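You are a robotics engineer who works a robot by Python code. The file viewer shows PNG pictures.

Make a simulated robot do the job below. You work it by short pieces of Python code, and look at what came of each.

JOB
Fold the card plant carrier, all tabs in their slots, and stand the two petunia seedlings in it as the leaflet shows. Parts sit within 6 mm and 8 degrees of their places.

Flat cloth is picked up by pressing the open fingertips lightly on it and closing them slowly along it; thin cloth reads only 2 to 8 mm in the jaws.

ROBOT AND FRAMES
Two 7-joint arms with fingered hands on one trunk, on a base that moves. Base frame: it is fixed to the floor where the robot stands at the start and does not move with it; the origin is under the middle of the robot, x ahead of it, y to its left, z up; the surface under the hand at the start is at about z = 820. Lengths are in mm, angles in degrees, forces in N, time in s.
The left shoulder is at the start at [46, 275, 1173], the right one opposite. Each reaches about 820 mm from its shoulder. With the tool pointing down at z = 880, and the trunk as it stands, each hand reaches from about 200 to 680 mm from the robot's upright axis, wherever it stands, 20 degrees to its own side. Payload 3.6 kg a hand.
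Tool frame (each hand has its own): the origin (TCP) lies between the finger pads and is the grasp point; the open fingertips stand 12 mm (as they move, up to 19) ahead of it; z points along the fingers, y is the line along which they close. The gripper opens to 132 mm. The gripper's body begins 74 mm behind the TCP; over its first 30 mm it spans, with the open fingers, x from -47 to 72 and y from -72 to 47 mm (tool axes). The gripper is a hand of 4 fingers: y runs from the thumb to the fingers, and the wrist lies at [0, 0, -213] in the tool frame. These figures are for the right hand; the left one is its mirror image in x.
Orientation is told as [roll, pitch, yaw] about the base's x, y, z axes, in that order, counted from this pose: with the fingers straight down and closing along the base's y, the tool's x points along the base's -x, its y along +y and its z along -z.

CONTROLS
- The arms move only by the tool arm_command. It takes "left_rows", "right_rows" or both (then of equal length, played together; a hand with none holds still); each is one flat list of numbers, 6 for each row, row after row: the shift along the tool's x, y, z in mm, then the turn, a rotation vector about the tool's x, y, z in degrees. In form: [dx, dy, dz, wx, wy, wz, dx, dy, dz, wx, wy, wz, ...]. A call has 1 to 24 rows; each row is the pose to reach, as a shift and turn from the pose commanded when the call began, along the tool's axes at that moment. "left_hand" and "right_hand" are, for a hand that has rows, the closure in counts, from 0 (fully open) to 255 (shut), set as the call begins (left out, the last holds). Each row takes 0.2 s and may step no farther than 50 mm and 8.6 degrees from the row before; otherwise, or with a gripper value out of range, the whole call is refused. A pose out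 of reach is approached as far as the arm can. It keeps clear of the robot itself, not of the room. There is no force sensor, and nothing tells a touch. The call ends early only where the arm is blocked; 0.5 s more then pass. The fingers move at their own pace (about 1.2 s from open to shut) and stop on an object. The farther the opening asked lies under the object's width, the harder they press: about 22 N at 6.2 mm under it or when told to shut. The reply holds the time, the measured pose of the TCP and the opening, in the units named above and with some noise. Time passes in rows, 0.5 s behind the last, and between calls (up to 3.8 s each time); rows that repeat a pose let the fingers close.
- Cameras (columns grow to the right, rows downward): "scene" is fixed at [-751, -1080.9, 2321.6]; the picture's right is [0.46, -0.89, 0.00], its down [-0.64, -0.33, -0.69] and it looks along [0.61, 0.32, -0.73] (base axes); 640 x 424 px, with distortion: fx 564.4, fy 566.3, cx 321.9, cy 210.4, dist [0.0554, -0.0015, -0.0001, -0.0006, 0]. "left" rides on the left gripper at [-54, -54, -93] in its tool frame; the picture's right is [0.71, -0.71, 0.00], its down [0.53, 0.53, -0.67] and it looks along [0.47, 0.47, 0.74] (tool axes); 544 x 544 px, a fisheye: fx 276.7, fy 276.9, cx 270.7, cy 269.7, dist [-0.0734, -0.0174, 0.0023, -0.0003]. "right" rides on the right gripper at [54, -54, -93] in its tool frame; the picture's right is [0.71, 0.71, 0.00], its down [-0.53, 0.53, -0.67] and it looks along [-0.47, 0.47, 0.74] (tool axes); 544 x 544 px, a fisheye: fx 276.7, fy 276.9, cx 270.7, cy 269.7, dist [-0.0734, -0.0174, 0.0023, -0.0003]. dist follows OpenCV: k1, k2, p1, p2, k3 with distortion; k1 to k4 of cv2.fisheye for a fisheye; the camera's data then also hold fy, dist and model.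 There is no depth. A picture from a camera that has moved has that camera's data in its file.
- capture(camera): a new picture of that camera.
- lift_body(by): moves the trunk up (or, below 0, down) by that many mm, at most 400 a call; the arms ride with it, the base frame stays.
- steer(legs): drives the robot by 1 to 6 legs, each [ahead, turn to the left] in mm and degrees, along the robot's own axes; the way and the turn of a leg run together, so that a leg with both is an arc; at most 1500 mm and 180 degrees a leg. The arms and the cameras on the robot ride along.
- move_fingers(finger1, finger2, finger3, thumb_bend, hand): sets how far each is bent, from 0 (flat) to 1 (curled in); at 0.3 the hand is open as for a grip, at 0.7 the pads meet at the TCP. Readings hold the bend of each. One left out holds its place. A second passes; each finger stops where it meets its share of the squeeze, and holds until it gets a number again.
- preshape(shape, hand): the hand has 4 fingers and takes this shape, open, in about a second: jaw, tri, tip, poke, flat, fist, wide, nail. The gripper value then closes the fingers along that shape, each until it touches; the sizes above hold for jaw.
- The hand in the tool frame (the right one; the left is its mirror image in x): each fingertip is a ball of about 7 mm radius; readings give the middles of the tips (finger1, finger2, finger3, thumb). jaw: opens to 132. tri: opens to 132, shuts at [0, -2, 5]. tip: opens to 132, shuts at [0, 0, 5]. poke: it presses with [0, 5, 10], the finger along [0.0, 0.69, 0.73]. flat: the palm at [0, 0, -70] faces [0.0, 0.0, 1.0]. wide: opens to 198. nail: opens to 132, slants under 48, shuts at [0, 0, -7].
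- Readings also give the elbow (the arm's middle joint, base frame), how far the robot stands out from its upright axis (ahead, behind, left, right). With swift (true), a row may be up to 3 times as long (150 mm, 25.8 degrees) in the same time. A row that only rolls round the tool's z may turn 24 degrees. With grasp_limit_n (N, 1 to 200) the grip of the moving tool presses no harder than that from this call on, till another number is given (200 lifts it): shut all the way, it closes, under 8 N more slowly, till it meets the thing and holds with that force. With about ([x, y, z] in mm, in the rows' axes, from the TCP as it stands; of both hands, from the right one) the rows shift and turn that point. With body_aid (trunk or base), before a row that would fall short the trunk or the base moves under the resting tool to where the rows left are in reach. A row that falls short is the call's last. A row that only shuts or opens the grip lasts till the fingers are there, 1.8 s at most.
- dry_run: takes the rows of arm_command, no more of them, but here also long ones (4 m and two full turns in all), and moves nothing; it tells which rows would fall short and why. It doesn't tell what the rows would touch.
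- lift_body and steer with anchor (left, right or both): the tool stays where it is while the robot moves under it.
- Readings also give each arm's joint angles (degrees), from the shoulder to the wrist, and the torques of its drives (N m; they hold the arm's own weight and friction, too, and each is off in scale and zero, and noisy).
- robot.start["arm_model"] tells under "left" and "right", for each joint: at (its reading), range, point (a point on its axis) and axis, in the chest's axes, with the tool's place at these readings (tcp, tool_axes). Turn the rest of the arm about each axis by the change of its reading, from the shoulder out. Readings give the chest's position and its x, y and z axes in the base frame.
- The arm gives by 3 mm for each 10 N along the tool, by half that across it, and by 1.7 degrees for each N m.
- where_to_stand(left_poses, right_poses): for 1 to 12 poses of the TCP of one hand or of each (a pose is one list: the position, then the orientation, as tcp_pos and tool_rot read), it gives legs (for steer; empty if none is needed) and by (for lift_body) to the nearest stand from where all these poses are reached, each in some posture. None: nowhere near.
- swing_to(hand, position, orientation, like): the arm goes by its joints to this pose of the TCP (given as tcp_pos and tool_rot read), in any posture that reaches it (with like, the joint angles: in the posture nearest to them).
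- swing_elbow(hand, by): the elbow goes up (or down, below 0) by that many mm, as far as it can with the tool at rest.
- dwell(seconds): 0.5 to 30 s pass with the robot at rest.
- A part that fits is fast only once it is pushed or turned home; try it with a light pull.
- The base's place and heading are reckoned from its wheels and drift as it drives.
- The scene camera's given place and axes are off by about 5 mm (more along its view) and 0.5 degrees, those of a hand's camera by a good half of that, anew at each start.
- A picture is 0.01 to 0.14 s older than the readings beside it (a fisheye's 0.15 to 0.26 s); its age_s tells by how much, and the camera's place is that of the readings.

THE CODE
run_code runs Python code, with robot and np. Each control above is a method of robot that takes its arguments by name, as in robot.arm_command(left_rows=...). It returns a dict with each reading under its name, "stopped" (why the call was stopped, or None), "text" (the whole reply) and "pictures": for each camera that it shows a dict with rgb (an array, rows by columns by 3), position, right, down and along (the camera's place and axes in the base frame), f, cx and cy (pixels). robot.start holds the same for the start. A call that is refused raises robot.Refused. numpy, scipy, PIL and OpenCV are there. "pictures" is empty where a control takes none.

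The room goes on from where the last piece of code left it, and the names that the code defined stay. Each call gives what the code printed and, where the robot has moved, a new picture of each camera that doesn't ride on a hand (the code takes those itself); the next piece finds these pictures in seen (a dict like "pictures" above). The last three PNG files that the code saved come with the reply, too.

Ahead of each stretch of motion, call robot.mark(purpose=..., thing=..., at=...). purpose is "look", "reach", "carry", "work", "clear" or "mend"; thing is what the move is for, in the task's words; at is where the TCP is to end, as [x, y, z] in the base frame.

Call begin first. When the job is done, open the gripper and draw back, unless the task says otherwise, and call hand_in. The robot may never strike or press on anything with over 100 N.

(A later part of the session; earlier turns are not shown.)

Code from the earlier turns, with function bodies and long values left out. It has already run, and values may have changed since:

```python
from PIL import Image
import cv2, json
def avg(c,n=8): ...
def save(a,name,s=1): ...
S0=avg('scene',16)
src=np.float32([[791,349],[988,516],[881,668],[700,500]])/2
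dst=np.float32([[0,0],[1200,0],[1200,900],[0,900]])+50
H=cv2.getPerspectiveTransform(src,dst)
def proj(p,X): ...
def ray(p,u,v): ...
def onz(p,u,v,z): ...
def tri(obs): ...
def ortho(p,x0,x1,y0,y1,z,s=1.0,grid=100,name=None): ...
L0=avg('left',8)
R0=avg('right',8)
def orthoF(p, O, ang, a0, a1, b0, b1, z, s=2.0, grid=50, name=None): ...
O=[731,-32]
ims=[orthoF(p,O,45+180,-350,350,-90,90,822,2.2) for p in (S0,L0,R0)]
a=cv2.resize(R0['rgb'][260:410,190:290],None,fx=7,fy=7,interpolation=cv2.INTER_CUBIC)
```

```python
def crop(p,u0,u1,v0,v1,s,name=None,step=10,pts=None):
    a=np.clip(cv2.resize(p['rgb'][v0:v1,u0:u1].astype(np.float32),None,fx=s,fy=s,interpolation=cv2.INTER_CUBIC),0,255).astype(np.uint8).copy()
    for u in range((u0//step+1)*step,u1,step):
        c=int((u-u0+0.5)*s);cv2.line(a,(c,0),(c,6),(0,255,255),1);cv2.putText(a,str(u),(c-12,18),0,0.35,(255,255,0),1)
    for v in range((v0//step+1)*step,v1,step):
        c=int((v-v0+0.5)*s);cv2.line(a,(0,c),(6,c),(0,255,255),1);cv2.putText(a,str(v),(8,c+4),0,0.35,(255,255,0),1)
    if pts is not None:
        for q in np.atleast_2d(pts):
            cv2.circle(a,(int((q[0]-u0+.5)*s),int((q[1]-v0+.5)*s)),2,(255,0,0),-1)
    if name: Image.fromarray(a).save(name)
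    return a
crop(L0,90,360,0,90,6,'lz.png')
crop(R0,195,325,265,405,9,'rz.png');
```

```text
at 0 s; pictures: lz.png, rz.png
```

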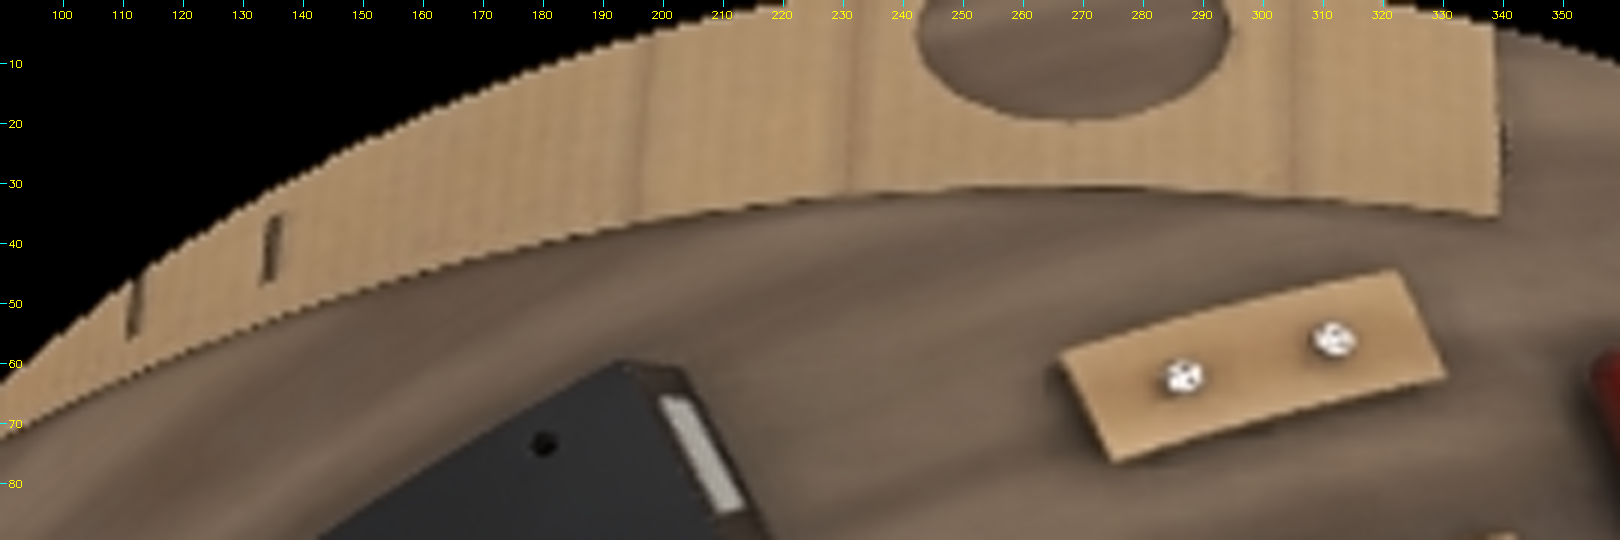

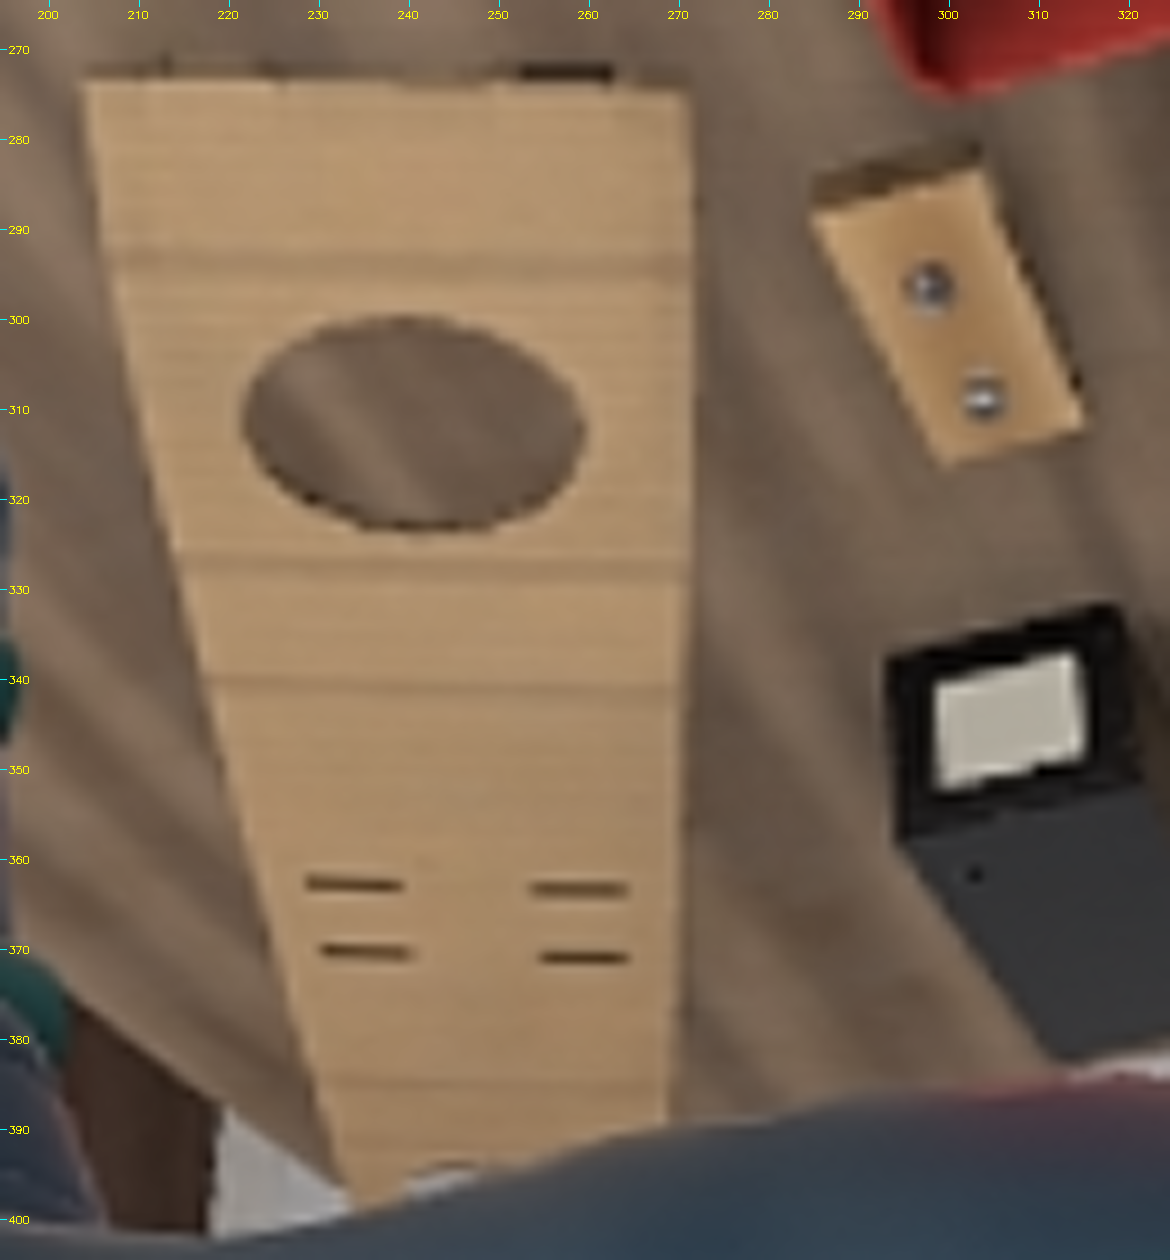

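```python
np.set_printoptions(precision=1,suppress=True,linewidth=150)
for n,l,r in [('corner',(339.5,35.3),(271.3,274.7)),('c3',(305.3,32.3),(271.7,294.6)),('c2',(231,32),(271.2,328.3)),('c1',(196,36.5),(270.6,341.4)),
   ('slotA',(134.3,46.5),(264.4,363.5)),('slotB',(111.4,56),(264.5,371)),('slotA2',(135.5,35.3),(253.5,363.2)),('screw1',(287,62),(304,308.8)),('screw2',(312,56),(297.9,296)),
   ('blk',(275.3,76.3),(315,312)),('blk2',(330.7,62),(303.8,283.2)),('blk3',(322.5,44.5),(284.8,288.5)),('blk4',(266.5,58.5),(299.5,316.2))]:
    print(n,*tri([(L0,*l),(R0,*r)]))
for n,r in [('corner2',(203.7,273.5)),('c3',(206.5,293.3)),('c2',(214,327)),('c1',(217.3,340)),('corner',(271.3,274.7)),('c3',(271.7,294.6)),('c2',(271.2,328.3)),('c1',(270.6,341.4))]:
    print(n,onz(R0,*r,822))
# table corners from scene
for n,q in [('FR',(744/2,822/2)),('BR',(999/2,608/2)),('BL',(262,111.3)),('orange',(740/2,705/2)),('purple',(799/2,665/2)),('door',(302,141)),('door2',(368,106)),('corner',(401,92))]:
    print(n,onz(S0,*q,820),onz(S0,*q,0))
```

```text
corner [ 461.7 -217.4  822.8] [array([0.1, 0.4]), array([-0.4,  0.1])]
c3 [ 494.3 -182.4  821.5] [array([-0. , -0.1]), array([ 0.1, -0. ])]
c2 [ 566.1 -112.1  820.8] [array([0. , 0.1]), array([-0.1,  0. ])]
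c1 [602.2 -77.7 820. ] [array([0. , 0.1]), array([-0.1,  0. ])]
slotA [684.3 -17.2 820.6] [array([0. , 0.1]), array([-0.1,  0. ])]
slotB [717.7  15.1 818.4] [array([0.1, 0.1]), array([-0.2,  0. ])]
slotA2 [703.  -35.8 819.8] [array([-0., -0.]), array([ 0., -0.])]
screw1 [ 471.8 -124.1  833. ] [array([0. , 0.1]), array([-0.1,  0. ])]
screw2 [ 457.8 -156.6  832.2] [array([-0., -0.]), array([0., 0.])]
blk [466.4 -97.1 828.3] [array([-0.1, -0.3]), array([ 0.3, -0. ])]
blk2 [ 434.  -170.2  828.4] [array([0.1, 0.5]), array([-0.5,  0.1])]
blk3 [ 463.4 -183.1  828.7] [array([0., 0.]), array([-0.,  0.])]
blk4 [ 494.8 -109.2  828.5] [array([0. , 0.1]), array([-0.1,  0. ])]
corner2 [ 538.2 -296.7  822. ]
c3 [ 573.7 -265.3  822. ]
c2 [ 645.9 -196.   822. ]
c1 [ 680.4 -162.3  822. ]
corner [ 461.6 -216.5  822. ]
c3 [ 494.1 -182.9  822. ]
c2 [ 564.8 -113.2  822. ]
c1 [599.8 -79.8 822. ]
FR [ -92.1 -893.3  820. ] [ 267.8 -790.8    0. ]
BR [  410.6 -1109.    820. ] [ 1044.9 -1124.3     0. ]
BL [921.  82. 820.] [1834.  717.    0.]
orange [  66.4 -816.9  820. ] [ 512.8 -672.7    0. ]
purple [ 169.2 -869.   820. ] [ 671.7 -753.2    0. ]
door [ 825.  -170.5  820. ] [1685.6  326.6    0. ]
door2 [1170.3 -314.4  820. ] [2219.5  104.2    0. ]
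corner [1335.3 -404.4  820. ] [2474.7  -35.     0. ]
at 0 s; pictures: none, as the robot has not moved
```

```python
a=crop(L0,80,180,110,260,6);b=crop(L0,360,460,110,260,6);c=crop(L0,150,210,295,395,9)
Image.fromarray(np.hstack([a,b,c])).save('tips.png')
from scipy.spatial.transform import Rotation as Rot
from scipy.optimize import least_squares
R0m=np.diag([-1.,1,-1])
def rpy2R(r): return Rot.from_euler('xyz',r,degrees=True).as_matrix()@R0m
def R2rpy(R): return Rot.from_matrix(R@R0m.T).as_euler('xyz',degrees=True)
AM=robot.start['arm_model']
def fk(h,q,chest,full=False):
    m=AM[h];R=np.eye(3);t=np.zeros(3);pts=[]
    for i in range(7):
        p=np.array(m['point'][i]);pts.append(R@p+t)
        Ri=Rot.from_rotvec(np.array(m['axis'][i])*np.radians(q[i]-m['at'][i])).as_matrix()
        t=t+R@(p-Ri@p);R=R@Ri
    cp,cR=chest
    P_=cp+cR@(R@np.array(m['tcp'])+t);Rt=cR@R@np.array(m['tool_axes']).T
    if full: return P_,Rt,[cp+cR@x for x in pts]
    return P_,Rt
def chest_of(r): return np.array(r['chest position']),np.array(r['chest axes']).T
st=robot.start
for h in ['left','right']:
    print(fk(h,st[h+'_joint angles'],chest_of(st),True))
print(robot.dry_run(left_rows=[-200,0,250,0,0,0])['text'])
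print(robot.where_to_stand(left_poses=[[900,150,830,0,0,0]],right_poses=[[500,-250,830,0,0,0]]))
```

```text
(array([ 416.2,  -37.4, 1121.6]), array([[-1., -0., -0.],
       [-0.,  1.,  0.],
       [ 0.,  0., -1.]]), [array([  26. ,  215.4, 1149.5]), array([  45.8,  275.7, 1174. ]), array([ 135.6,  271.7, 1200.1]), array([ 342.6,  233.5, 1265.4]), array([ 385.1,  150.8, 1292. ]), array([ 416.4,  -37.7, 1334.5]), array([ 416.3,  -37.7, 1279.5])])
(array([ 299.5, -377.3, 1058.3]), array([[-1.,  0., -0.],
       [ 0.,  1., -0.],
       [ 0., -0., -1.]]), [array([  26.1, -213.7, 1149.4]), array([  39.6, -280.2, 1154. ]), array([  49.5, -371.7, 1171.2]), array([  99.5, -580.4, 1221.2]), array([ 177.3, -527.7, 1244.4]), array([ 299.7, -377.3, 1271.2]), array([ 299.7, -377.3, 1216.2])])
left hand would fall short: row 1 (row 1: the arm would meet the robot's body; short by 97.0 mm and 0.0 degrees; no clear posture reaches the last pose from here; it does with the base 100.0 mm ahead and 0.0 to the left and the trunk moved by -150.0; it does with the tool turned by [-21.0, -21.0, 0.0] degrees about the base axes; with body_aid the robot looks for a place from which the rows are in reach)
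left fingertips at the last pose, as now bent (base frame): [[689.0, -38.0, 865.0], [616.0, 35.0, 865.0], [543.0, -38.0, 865.0], [616.0, -111.0, 865.0]]
{'stopped': None, 'text': 'legs: [[0.0, 18.4], [237.2, 0.0], [0.0, -48.4]]\nby: 0.0', 'legs': [[0.0, 18.4], [237.2, 0.0], [0.0, -48.4]], 'by': 0.0, 'pictures': {}}
at 0 s; pictures: scene, tips.png
```

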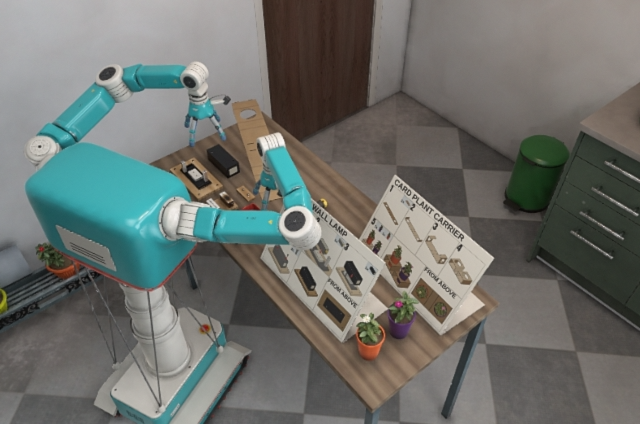

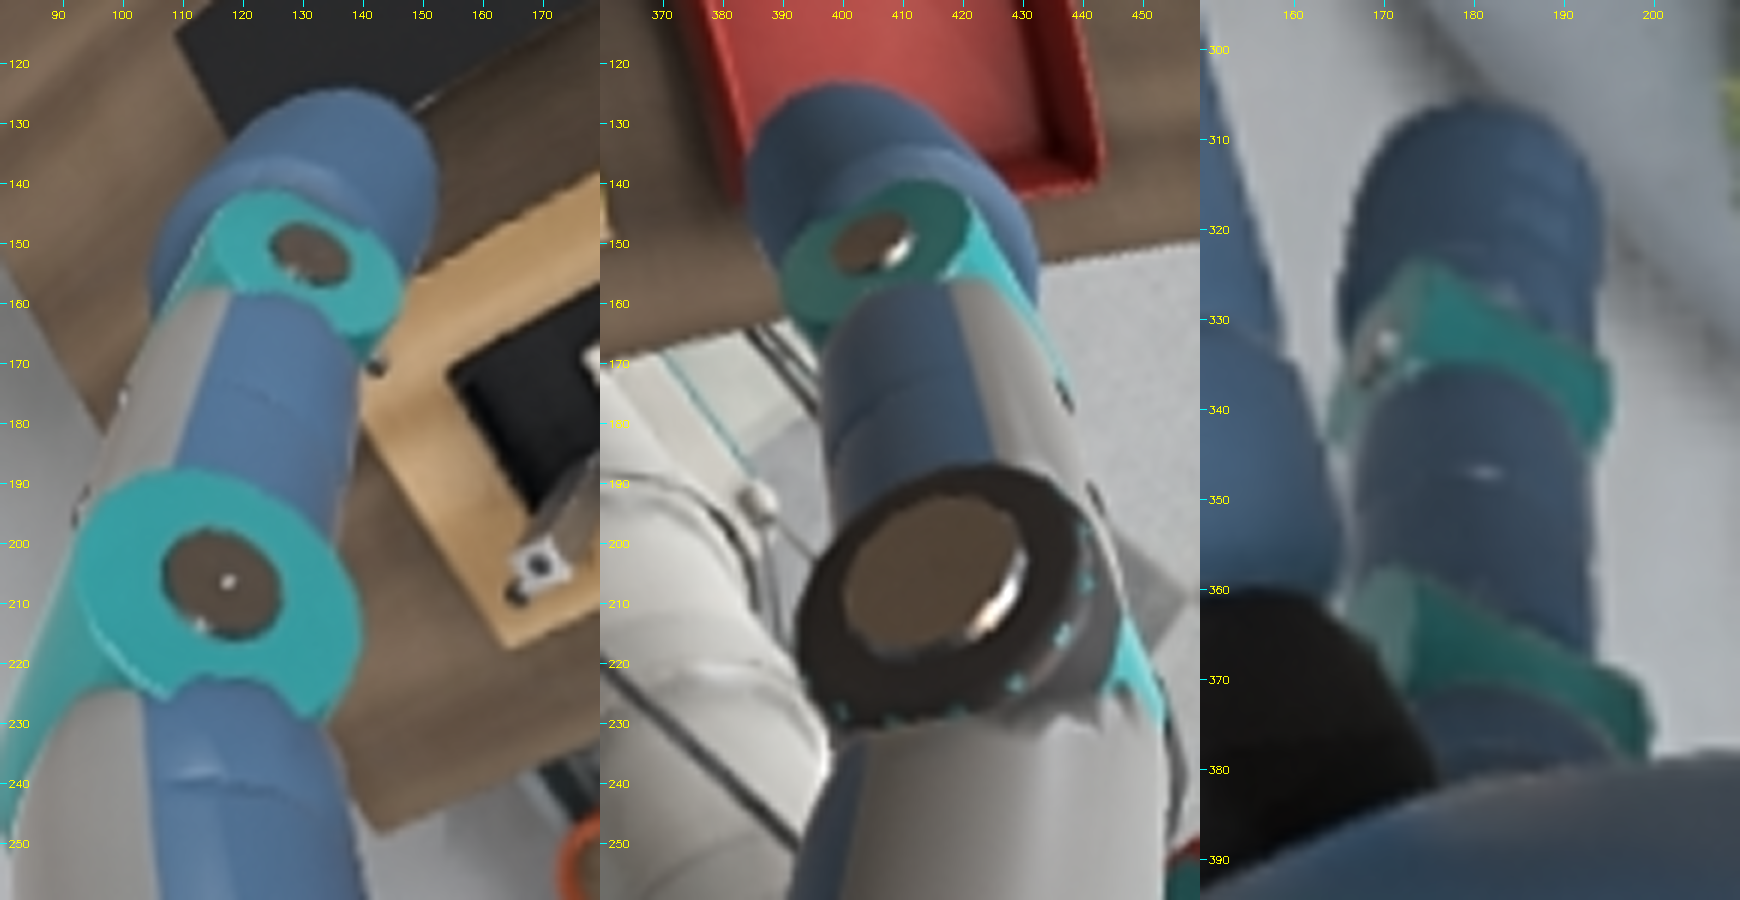

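```python
a=crop(S0,85,260,240,424,6,'base.png')
crop(L0,270,440,150,380,5,'lb.png')
crop(R0,360,544,40,300,5,'rb.png');
for z in [150,180,200,220,250]:
    print(z,onz(S0,441/2,699/2,z),onz(S0,322/2,810/2,z),onz(S0,229/2,728/2,z))
```

```text
150 [ 150.3 -124.4  150. ] [-158.3  -54.8  150. ] [-105.1  230.1  150. ]
180 [ 137.8 -137.6  180. ] [-166.5  -69.   180. ] [-114.  212.  180.]
200 [ 129.5 -146.4  200. ] [-171.9  -78.5  200. ] [-119.9  200.   200. ]
220 [ 121.2 -155.2  220. ] [-177.4  -87.9  220. ] [-125.9  187.9  220. ]
250 [ 108.8 -168.4  250. ] [-185.6 -102.1  250. ] [-134.8  169.8  250. ]
at 0 s; pictures: base.png, lb.png, rb.png
```

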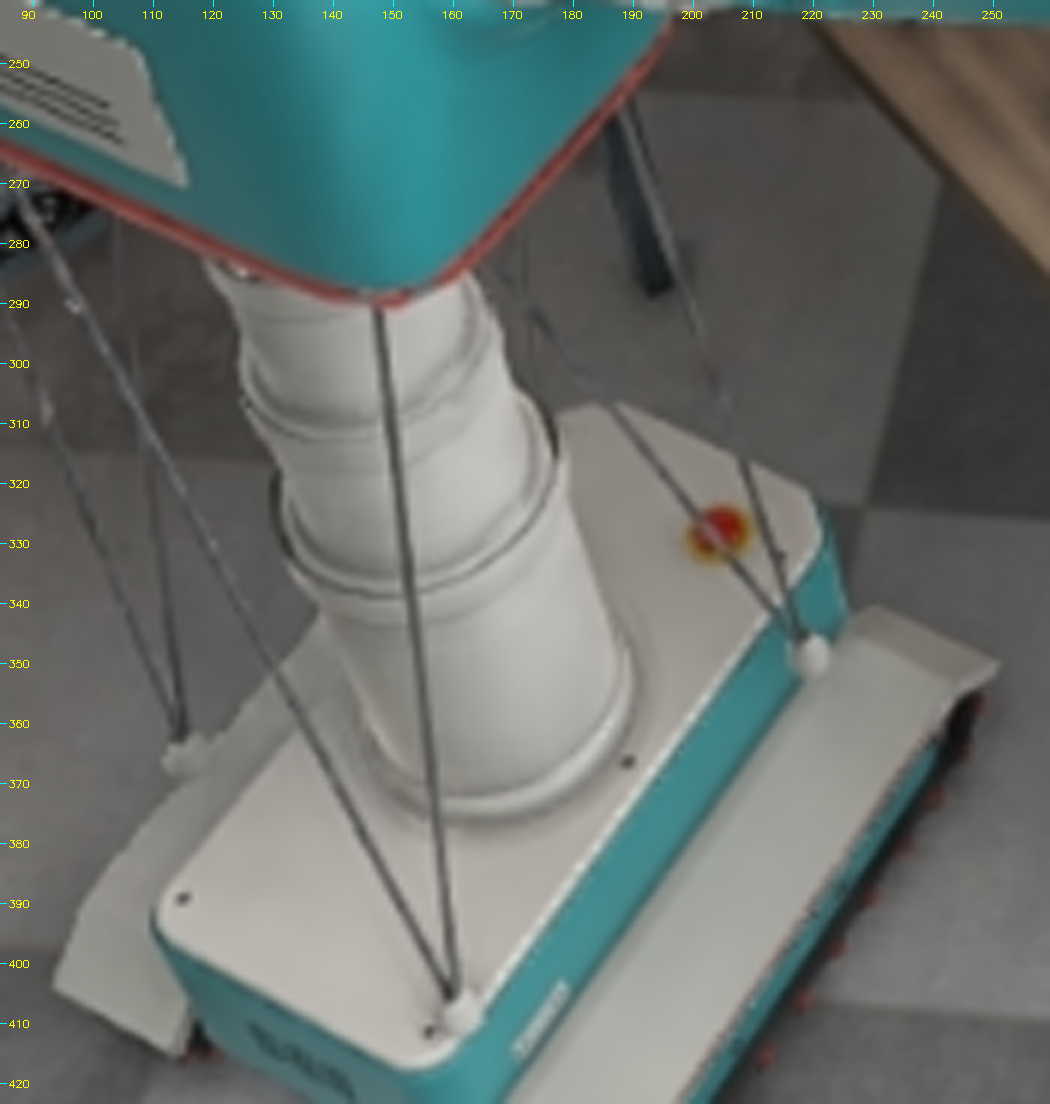

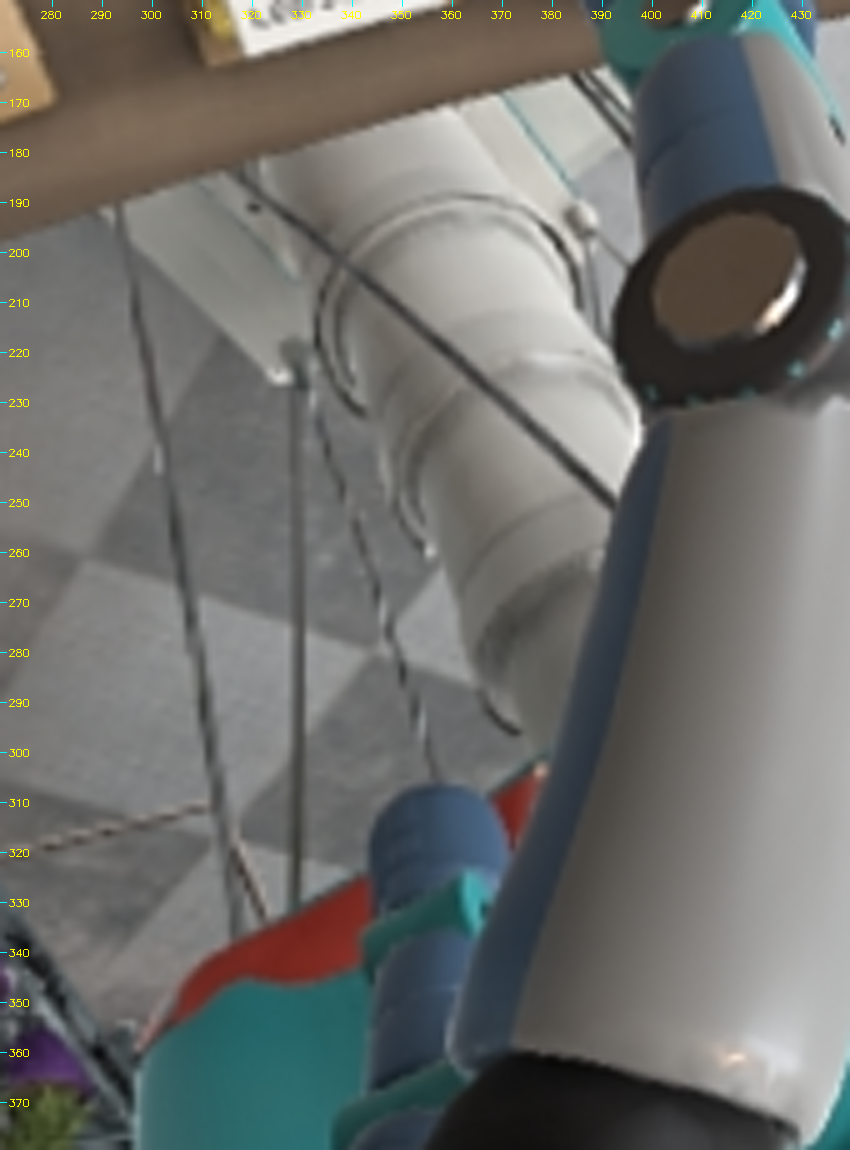

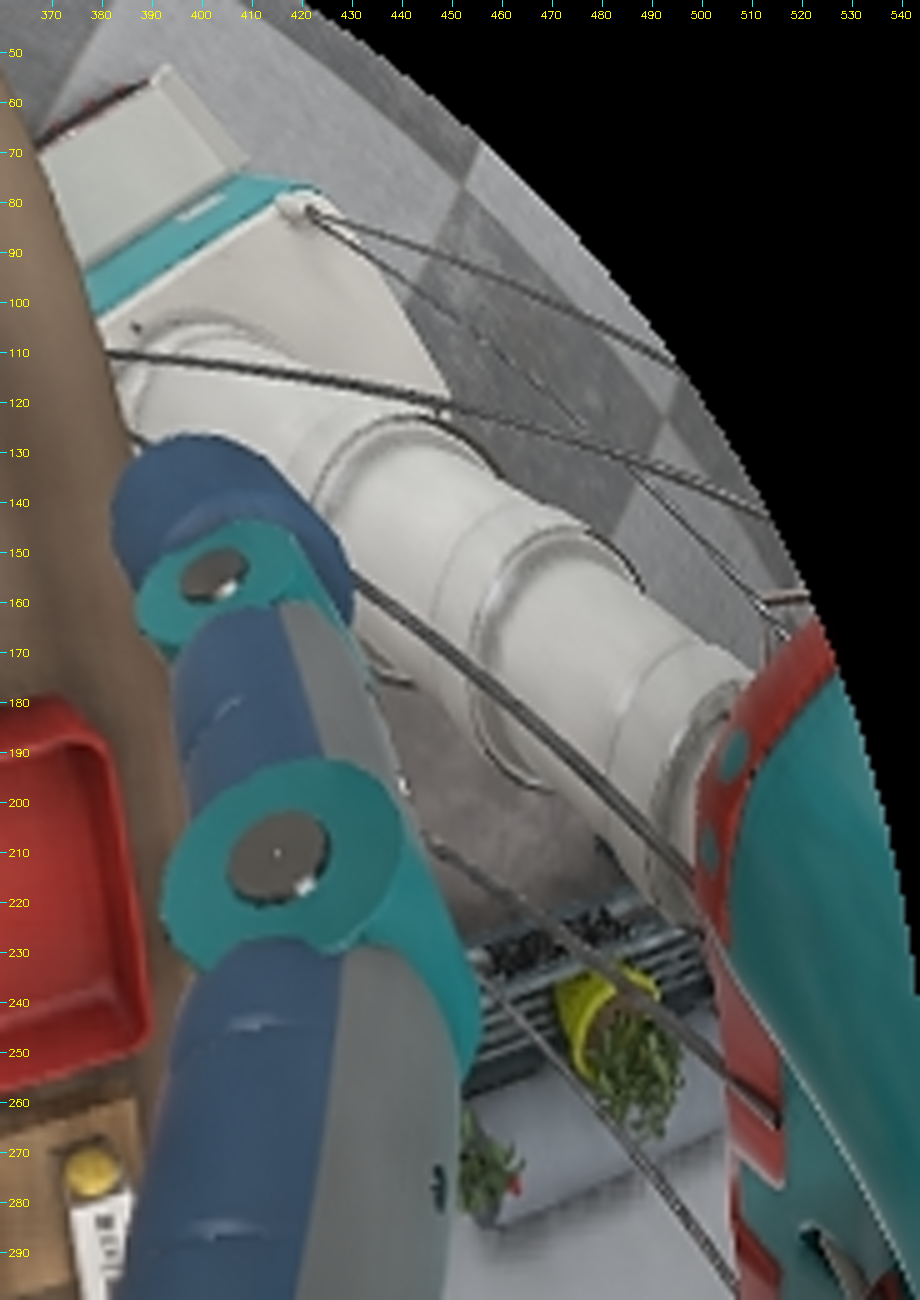

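```python
print('anchor RR',*tri([(S0,161,408.5),(R0,418,81),(L0,386,193)]))
print('anchor RL',*tri([(S0,114.5,365.5),(L0,328.5,220)]))
def plane(p,a,b):
    n=np.cross(ray(p,*a),ray(p,*b));n/=np.linalg.norm(n);return n,n@p['position']
def line2(p1,p2,zs):
    for z in zs:
        print(z,np.linalg.solve(np.array([p1[0],p2[0],[0,0,1]]),[p1[1],p2[1],z]))
line2(plane(S0,(218,346),(189,258)),plane(R0,(381,110.5),(512,143)),[300,800,1000])
line2(plane(S0,(216,345),(187,307)),plane(R0,(431,155),(515,264)),[300,800,1000])
line2(plane(L0,(384,164),(395,176)),plane(R0,(431,155),(515,264)),[300,800,1000])
print('leaflet TL?',*tri([(R0,333,113),(S0,260,259)]))
# wall lamp leaflet corners
for n,q in [('WL bl',(521/2,517/2)),('WL br',(684/2,684/2)),('WL foot',(776/2,616/2)),('C br',(881/2,669/2)),('C foot',(970/2,610/2))]:
    print(n,onz(S0,*q,820))
ew=np.array([np.cos(np.radians(-23.2)),np.sin(np.radians(-23.2)),0]);eu=np.array([-ew[1],ew[0],0]);ez=np.array([0,0,1.])
def uw(X): return np.array([X@eu,X@ew,X[2]])
def XYZ(u,w,z): return u*eu+w*ew+z*ez
for n,q in [('WL bl',(521/2,517/2)),('WL br',(684/2,684/2)),('WL foot',(776/2,616/2)),('C br',(881/2,669/2)),('C foot',(970/2,610/2)),('sd',(324,203))]:
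    print(n,uw(onz(S0,*q,820)))
for z in [1000,1050,1080,1100,1120]:
    print(z,uw(onz(S0,770/2,524/2,z)),uw(onz(S0,988/2,516/2,z)),uw(onz(S0,791/2,349/2,z)))
ims=[orthoF(p,[0,0],66.8+180,-600,400,250,900,821,1.3) for p in (L0,R0)]
for i,im in enumerate(ims): Image.fromarray(im).save(f't{i}.png')
```

```text
anchor RR [-188.4 -111.3  230.7] [array([2.5, 0.4]), array([1.8, 0.6]), array([-0.8,  0.3])]
anchor RL [-132.2  166.8  230.7] [array([2.3, 0.6]), array([-0.8,  2. ])]
300 [ 104.5 -162.8  300. ]
800 [  43. -209.  800.]
1000 [  18.4 -227.5 1000. ]
300 [  85.9 -187.1  300. ]
800 [ 65.8  19.8 800. ]
1000 [  57.7  102.6 1000. ]
300 [  77.6 -162.2  300. ]
800 [ 120.8 -146.6  800. ]
1000 [ 138.1 -140.4 1000. ]
leaflet TL? [ 225.7 -339.8  804.7] [array([2.6, 1.5]), array([1. , 0.3])]
WL bl [ 218.  -343.9  820. ]
WL br [  59.5 -728.4  820. ]
WL foot [ 234.  -804.1  820. ]
C br [ 220.2 -981.1  820. ]
C foot [  385.8 -1069.9   820. ]
WL bl [-230.2  335.8  820. ]
WL br [-646.   341.6  820. ]
WL foot [-646.9  531.9  820. ]
C br [-815.   588.9  820. ]
C foot [-831.4  776.1  820. ]
sd [-165.   668.6  820. ]
1000 [-602.4  541.7 1000. ] [-796.2  802.7 1000. ] [-350.6  832.7 1000. ]
1050 [-628.4  511.2 1050. ] [-814.9  762.3 1050. ] [-386.1  791.2 1050. ]
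1080 [-644.   492.9 1080. ] [-826.   738.1 1080. ] [-407.4  766.3 1080. ]
1100 [-654.4  480.7 1100. ] [-833.5  721.9 1100. ] [-421.6  749.7 1100. ]
1120 [-664.8  468.5 1120. ] [-841.   705.8 1120. ] [-435.8  733.1 1120. ]
at 0 s; pictures: t0.png, t1.png
```

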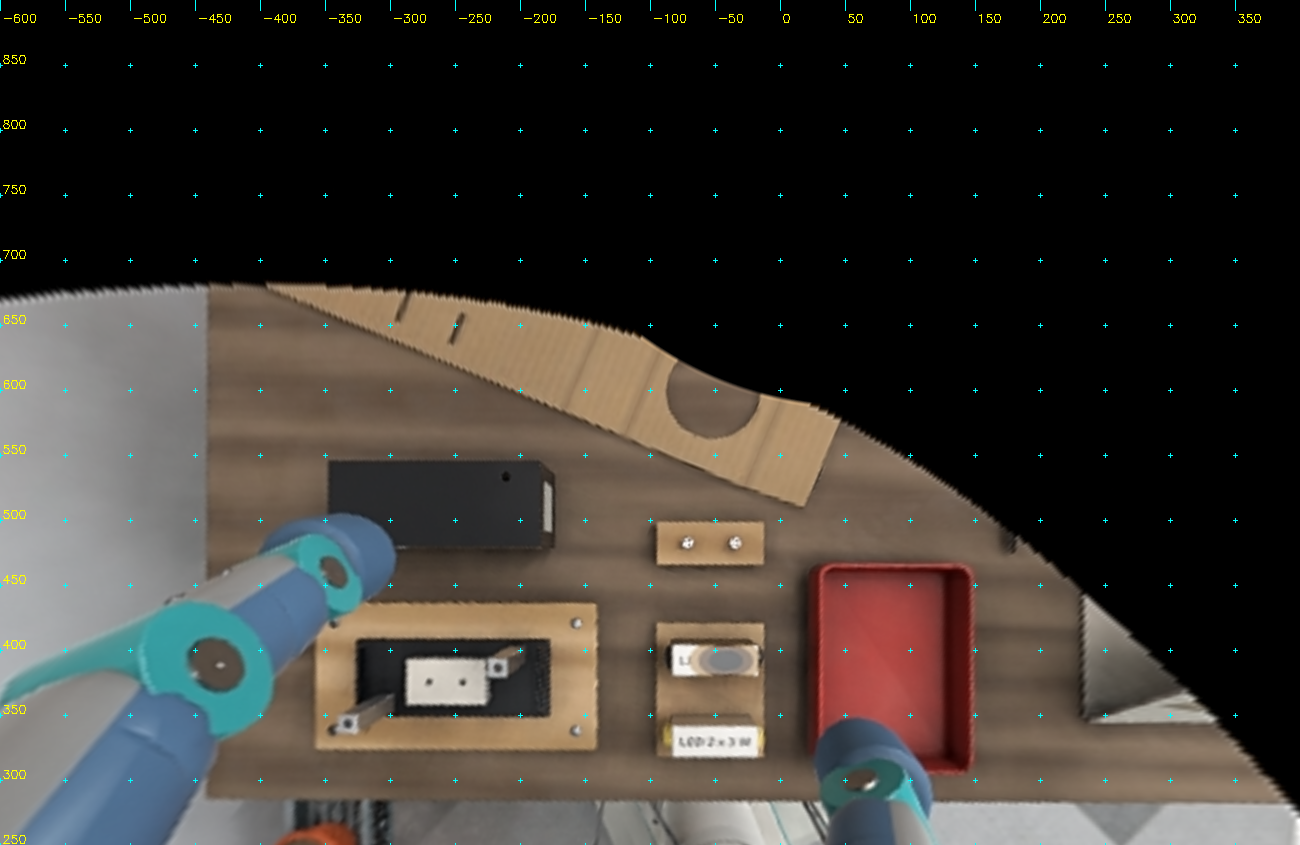

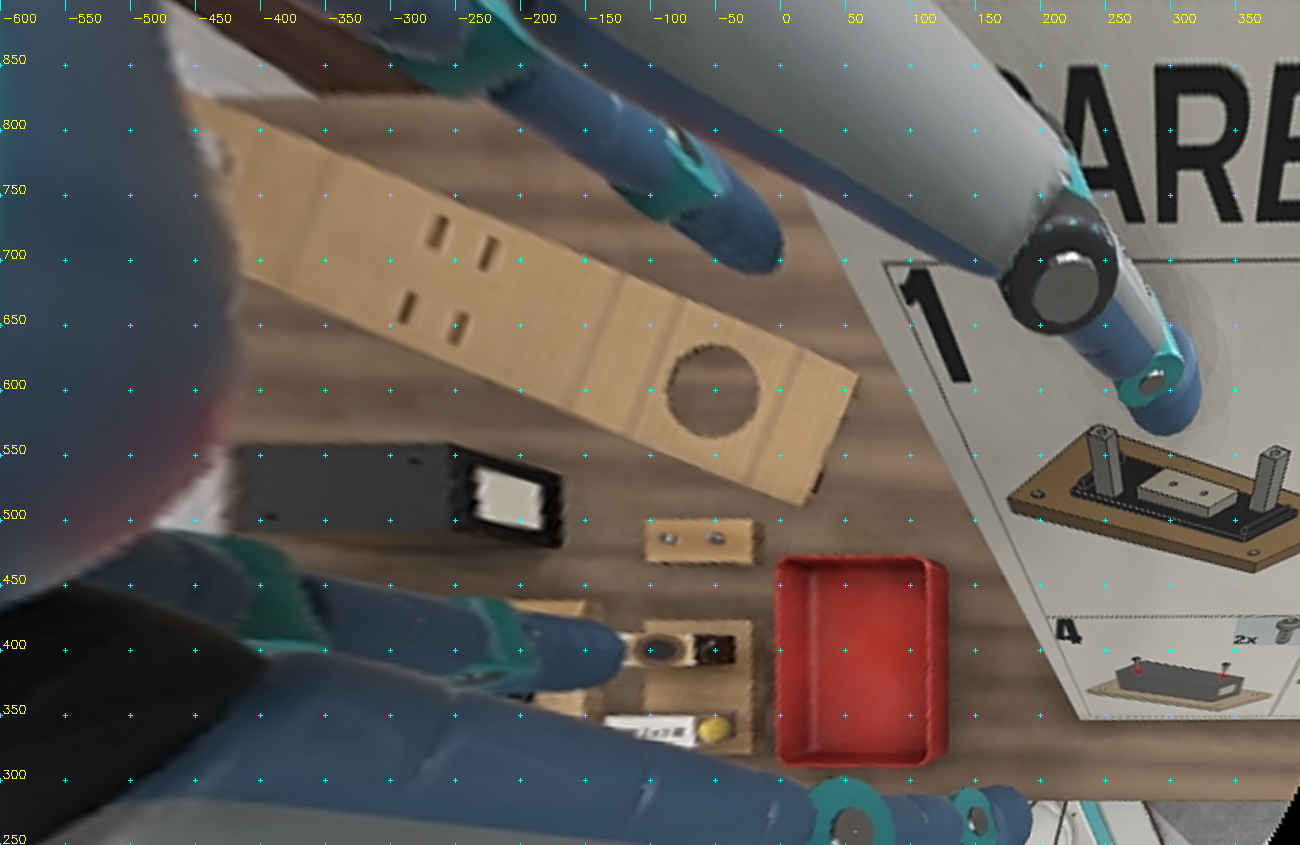

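```python
for z in [100,140,180]:
    print(z,'fender FR',onz(S0,251,350.5,z),'fender RL',onz(S0,93.5,404,z),'fender RR',onz(R0,393,53,z))
print('leg foot',uw(onz(S0,194,288,0)), 'BR leg',uw(onz(S0,445,417,0)))
def unit(v): v=np.asarray(v,float); return v/np.linalg.norm(v)
def rot(ax,deg): return Rot.from_rotvec(unit(ax)*np.radians(deg)).as_matrix()
def frame(z,cam,h):
    # tool frame from its z axis and the side on which the camera (a diagonal between two fingers) lies
    z=unit(z);c=unit(cam-np.dot(cam,z)*z);s=np.cross(z,c)
    if h=='right': x=unit(c+s);y=np.cross(z,x)     # c=(x-y)/sqrt2
    else: x=unit(-c+s);y=np.cross(z,x)             # c=(-x-y)/sqrt2
    return np.stack([x,y,z],1)
def frame_y(z,y):
    z=unit(z);y=unit(y-np.dot(y,z)*z);return np.stack([np.cross(y,z),y,z],1)
for h,c in [('right',[1,-1,0]),('left',[-1,-1,0])]:
    R=frame(-ez,ew,h);print(h,R@unit(c),ew)
def ik(h,Pt,Rt,chest,q0,elbow=None,wq=0.02):
    lo,hi=np.array(AM[h]['range']).T
    def f(q):
        P_,R_,pts=fk(h,q,chest,True)
        r=[P_-Pt,np.degrees(Rot.from_matrix(R_@Rt.T).as_rotvec())*4,wq*(q-q0)]
        if elbow is not None: r.append(0.01*(pts[3]-elbow))
        return np.concatenate(r)
    s=least_squares(f,np.clip(q0,lo+3.01,hi-3.01),bounds=(lo+3,hi-3))
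    return s.x,np.linalg.norm(s.fun[:6]),fk(h,s.x,chest,True)[2]
def chest_at(u,w,head,dz=0):
    Rz=rot(ez,head);cp,cR=chest_of(robot.start)
    return XYZ(u,w,dz)+Rz@cp,Rz@cR
def asnow(Pt,Rt,u,w,head,dz=0):
    Rz=rot(ez,-head);return list(Rz@(Pt-XYZ(u,w,dz)))+list(R2rpy(Rz@Rt))
ea0=np.array([np.cos(np.radians(44.3)),np.sin(np.radians(44.3)),0]);eb0=np.array([ea0[1],-ea0[0],0])
def tilt(d,deg): return unit(d)*np.sin(np.radians(deg))-ez*np.cos(np.radians(deg))
tests={}
tests['R nail']=('right',XYZ(-25,570,826),frame_y(-ez,ea0))
tests['L hold top']=('left',XYZ(88,575,835),frame(tilt(-ea0+eb0,35),ez,'left'))
tests['R floor0']=('right',XYZ(200,680,855),frame(tilt(eb0,40),ez,'right'))
tests['R floor1']=('right',XYZ(140,670,855),frame(tilt(ew,40),ez,'right'))
c3=XYZ(455,605,822);c2=XYZ(355,605,822)
Rp=frame(ew*np.cos(.45)-eu*np.sin(.45),eu,'left');Pp=c3+33*eu
ax=np.cross(eu,ez)
for a in [0,55,110]: tests[f'L c3 {a}']=('left',c3+rot(ax,a)@(Pp-c3),rot(ax,a)@Rp)
for a in [55,110]: tests[f'L c2 {a}']=('left',c2+rot(ax,a)@(c3+33*ez-c2),rot(ax,a+90)@Rp)
c3=XYZ(-91,605,822);c2=XYZ(9,605,822);Rp=frame(tilt(ew,55),ez,'right')
for a in [0,55,110]: tests[f'R c2 {a}']=('right',c2+rot(-ax,a)@(c3+33*ez-c2),rot(-ax,a)@Rp)
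for stand in [(40,90,-15,0),(100,80,-23,0)]:
    print(stand)
    qs={h:np.array(AM[h]['at']) for h in AM}
    for n,(h,Pt,Rt) in tests.items():
        q,e,pts=ik(h,Pt,Rt,chest_at(*stand),qs[h]);qs[h]=q
        r=robot.where_to_stand(**{h+'_poses':[asnow(Pt,Rt,*stand)]})
        print(f'{n:11s}',q.round(0),round(e,1),'elb',uw(pts[3]).round(0),r['legs'],r['by'])
```

```text
100 fender FR [ 227.8 -223.6  100. ] fender RL [-262.9  213.7  100. ] fender RR [-231.  -232.6  100. ]
140 fender FR [ 210.1 -239.1  140. ] fender RL [-271.7  190.4  140. ] fender RR [-212.7 -240.2  140. ]
180 fender FR [ 192.5 -254.5  180. ] fender RL [-280.5  167.1  180. ] fender RR [-194.3 -247.8  180. ]
leg foot [405.5 299.9   0. ] BR leg [-832.3  777.     0. ]
right [ 0.9 -0.4  0. ] [ 0.9 -0.4  0. ]
left [ 0.9 -0.4  0. ] [ 0.9 -0.4  0. ]
(40, 90, -15, 0)
R nail      [ 58.  32. -57.  91.  64. -95.   3.] 0.0 elb [-288.  450. 1025.] [] 0.0
L hold top  [  67.   30.  -74.   87. -104.   47.  -53.] 0.0 elb [ 437.  368. 1058.] [] 0.0
R floor0    [  89.  -20.  -90.   15.   56.  -70. -131.] 19.4 elb [   5.  373. 1093.] [[0.0, 26.6], [167.7, 0.0], [0.0, -26.6]] 0.0
R floor1    [  88.   10.  -94.   67.   49.  -69. -126.] 0.0 elb [-122.  467. 1123.] [[75.0, 0.0]] 0.0
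L c3 0      [ 13.  29.   2.  67. -53.  44. -57.] 0.0 elb [484. 149. 889.] [] -100.0
L c3 55     [  10.   30.    2.   94. -118.   39.  -40.] 0.0 elb [487. 129. 887.] [] 0.0
L c3 110    [  18.  -20.   36.  106. -161.   52. -112.] 17.7 elb [243. 190. 868.] [] 0.0
L c2 55     [   8.  -20.   19.  112. -161.   33. -139.] 62.5 elb [234. 148. 858.] [] 0.0
L c2 110    [   2.   -8.   -6.   93. -161.  -12. -169.] 98.3 elb [284. 112. 841.] [] 0.0
R c2 0      [  78.   47. -106.  121.   13.  -84. -103.] 0.0 elb [-334.  468. 1129.] [] 0.0
R c2 55     [  95.   17. -110.   99.   45. -112. -140.] 0.0 elb [-148.  479. 1167.] [] 0.0
R c2 110    [ 103.  -20. -143.   69.   67. -108. -169.] 47.0 elb [   8.  380. 1133.] [[0.0, -90.0], [-75.0, 0.0], [0.0, 90.0]] -100.0
(100, 80, -23, 0)
R nail      [ 61.  30. -58.  84.  66. -93.  -8.] 0.0 elb [-260.  401. 1035.] [] -100.0
L hold top  [  68.   31.  -75.   89. -111.   47.  -40.] 0.0 elb [ 460.  410. 1061.] [] 0.0
R floor0    [  89.  -20.  -90.   18.   56.  -67. -135.] 15.7 elb [  26.  356. 1094.] [[0.0, 63.4], [167.7, 0.0], [0.0, -63.4]] 0.0
R floor1    [  88.    9.  -94.   66.   49.  -63. -133.] 0.0 elb [-110.  431. 1122.] [[75.0, 0.0]] 0.0
L c3 0      [  27.   67.  -70.   83. -108.  -43.   43.] 0.0 elb [ 650.  221. 1027.] [] -100.0
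L c3 55     [  58.   78. -101.  108.  -49.  -37.  -48.] 0.0 elb [ 658.  267. 1138.] [] 0.0
L c3 110    [  78.   62. -120.  116.   -9.  -72. -113.] 0.0 elb [ 593.  354. 1158.] [] 0.0
L c2 55     [  91.   46. -123.  120.   10.  -99. -142.] 0.0 elb [ 507.  410. 1188.] [] 0.0
L c2 110    [  97.    4. -144.   95.   37. -112. -166.] 2.3 elb [ 291.  426. 1150.] [] 0.0
R c2 0      [  75.   50. -101.  116.   10.  -72. -112.] 0.0 elb [-338.  393. 1123.] [] 0.0
R c2 55     [  91.   20. -107.   99.   34. -108. -148.] 0.0 elb [-162.  440. 1154.] [] 0.0
R c2 110    [ 103.  -20. -144.   71.   61. -105. -169.] 40.6 elb [  29.  363. 1136.] [] -200.0
at 0 s; pictures: scene
```

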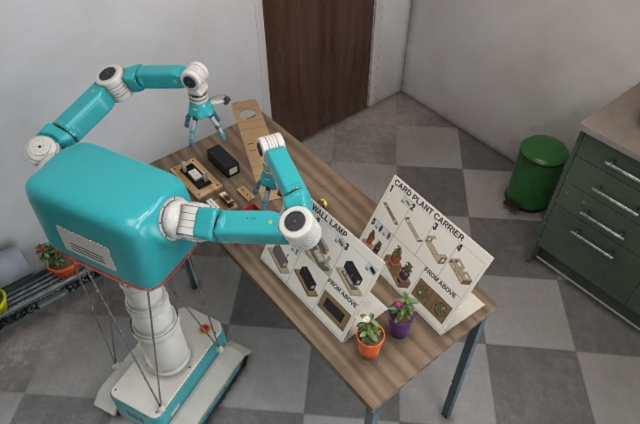

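```python
ex=np.array([1.,0,0]);ey=np.array([0,1.,0])
def chain(sg,t1,t2,t3,s=27):
    # sg=+1 left end (outboard +Y), -1 right; returns (Y,Z) of the pinch and the flap angle
    a=np.radians(np.cumsum([t1,t2,t3]));L=np.array([50,100,s])
    return sg*(123+L@np.cos(a)),L@np.sin(a),t1+t2+t3
seq=[(0,0,0),(0,0,40),(0,0,80),(0,0,115),(0,40,90),(0,80,90),(0,115,90),(30,90,90),(60,90,90),(90,90,90)]
def foldpose(h,tt,camang,Xp,Y0=0,z0=821):
    sg=1 if h=='left' else -1
    Y,Z,a=chain(sg,*tt);c=np.radians(a+camang)
    return np.array([Xp,Y0+Y,z0+Z]),frame(ex,np.array([0,sg*np.cos(c),np.sin(c)]),h)
rng=np.random.default_rng(0)
ch=(np.array([6.9,0,1148.5]),chest_of(robot.start)[1])
for h in ['right']:
  sg=1 if h=='left' else -1
  for camang in [0,90,180,270]:
    for br in [1,-1]:
        q=np.array([20,40,-20,100,90*br,50*br,0.]);out=[]
        # start from the middle of the path and go both ways
        el=np.array([60,sg*480,950])
        best=None
        for j5 in [-120,-60,0,60,120]:
            q[4]=j5
            qq,e,pts=ik(h,*foldpose(h,seq[4],camang,514),ch,q,el,0.002)
            if e<1 and qq[5]*br>0 and (best is None or np.linalg.norm(pts[3]-el)<best[1]): best=(qq,np.linalg.norm(pts[3]-el))
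        if best is None: print(camang,br,'none');continue
        res={4:(best[0],0)}
        for rngi in (range(5,len(seq)),range(3,-1,-1)):
            qq=best[0]
            for i in rngi:
                qq,e,pts=ik(h,*foldpose(h,seq[i],camang,514),ch,qq,el,0.01);res[i]=(qq,e)
        print(h,camang,br,'maxerr',round(max(v[1] for v in res.values()),1))
        for i in [0,4,6,9]: print('    ',seq[i],res[i][0].round(0))
```

```text
right 0 1 maxerr 0.0
     (0, 0, 0) [  9.  42. -44. 101. 112.  45. 154.]
     (0, 40, 90) [ 15.  39. -44. 116. 130.  55.  -1.]
     (0, 115, 90) [ 25.  22. -57. 107. 125.  67. -79.]
     (90, 90, 90) [  28.    8.  -63.   85.  116.   68. -134.]
right 0 -1 maxerr 0.1
     (0, 0, 0) [ -6.  -1.   2. 100.  56.  -5. 169.]
     (0, 40, 90) [  7.  30. -34. 116. -50. -45. 169.]
     (0, 115, 90) [ 25.  22. -56. 107. -55. -67. 101.]
     (90, 90, 90) [ 28.   8. -63.  85. -64. -68.  46.]
right 90 1 maxerr 49.5
     (0, 0, 0) [  9.  42. -44. 101. 112.  45.  64.]
     (0, 40, 90) [ 15.  39. -44. 116. 130.  55. -91.]
     (0, 115, 90) [  25.   22.  -57.  107.  125.   67. -169.]
     (90, 90, 90) [  73.    9. -124.   83.  161.  100. -169.]
right 90 -1 maxerr 0.1
     (0, 0, 0) [ -6.   5.  -3. 100. -30.  -3. 169.]
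     (0, 40, 90) [ 15.  39. -44. 116. -50. -55.  89.]
     (0, 115, 90) [ 25.  22. -57. 107. -55. -67.  11.]
     (90, 90, 90) [ 28.   8. -63.  85. -64. -68. -44.]
180 1 none
right 180 -1 maxerr 0.0
     (0, 0, 0) [  9.  42. -44. 101. -68. -45. 154.]
     (0, 40, 90) [ 15.  39. -44. 116. -50. -55.  -1.]
     (0, 115, 90) [ 25.  22. -57. 107. -55. -67. -79.]
     (90, 90, 90) [  28.    8.  -63.   85.  -64.  -68. -134.]
right 270 1 maxerr 0.1
     (0, 0, 0) [ -6.   5.  -3. 100. 150.   3. 169.]
     (0, 40, 90) [ 15.  39. -44. 116. 130.  55.  89.]
     (0, 115, 90) [ 25.  22. -57. 107. 125.  67.  11.]
     (90, 90, 90) [ 28.   8. -63.  85. 116.  68. -44.]
right 270 -1 maxerr 0.0
     (0, 0, 0) [  9.  42. -44. 101. -68. -45.  64.]
     (0, 40, 90) [ 15.  39. -44. 116. -50. -55. -91.]
     (0, 115, 90) [  25.   22.  -57.  107.  -55.  -67. -169.]
     (90, 90, 90) [  84.    1. -129.   85.    5. -102. -169.]
at 0 s; pictures: none, as the robot has not moved
```

```python
ims=[orthoF(p,[0,0],66.8+180,-1200,2200,-2200,1200,0,0.22,grid=400) for p in (L0,R0)]
Image.fromarray(np.hstack(ims)).save('fl.png')
orthoF(S0,[0,0],66.8+180,-1200,2200,-600,2800,0,0.3,grid=400,name='fs.png')
crop(L0,430,544,120,330,5,'lr.png');
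```

```text
at 0 s; pictures: fl.png, fs.png, lr.png
```

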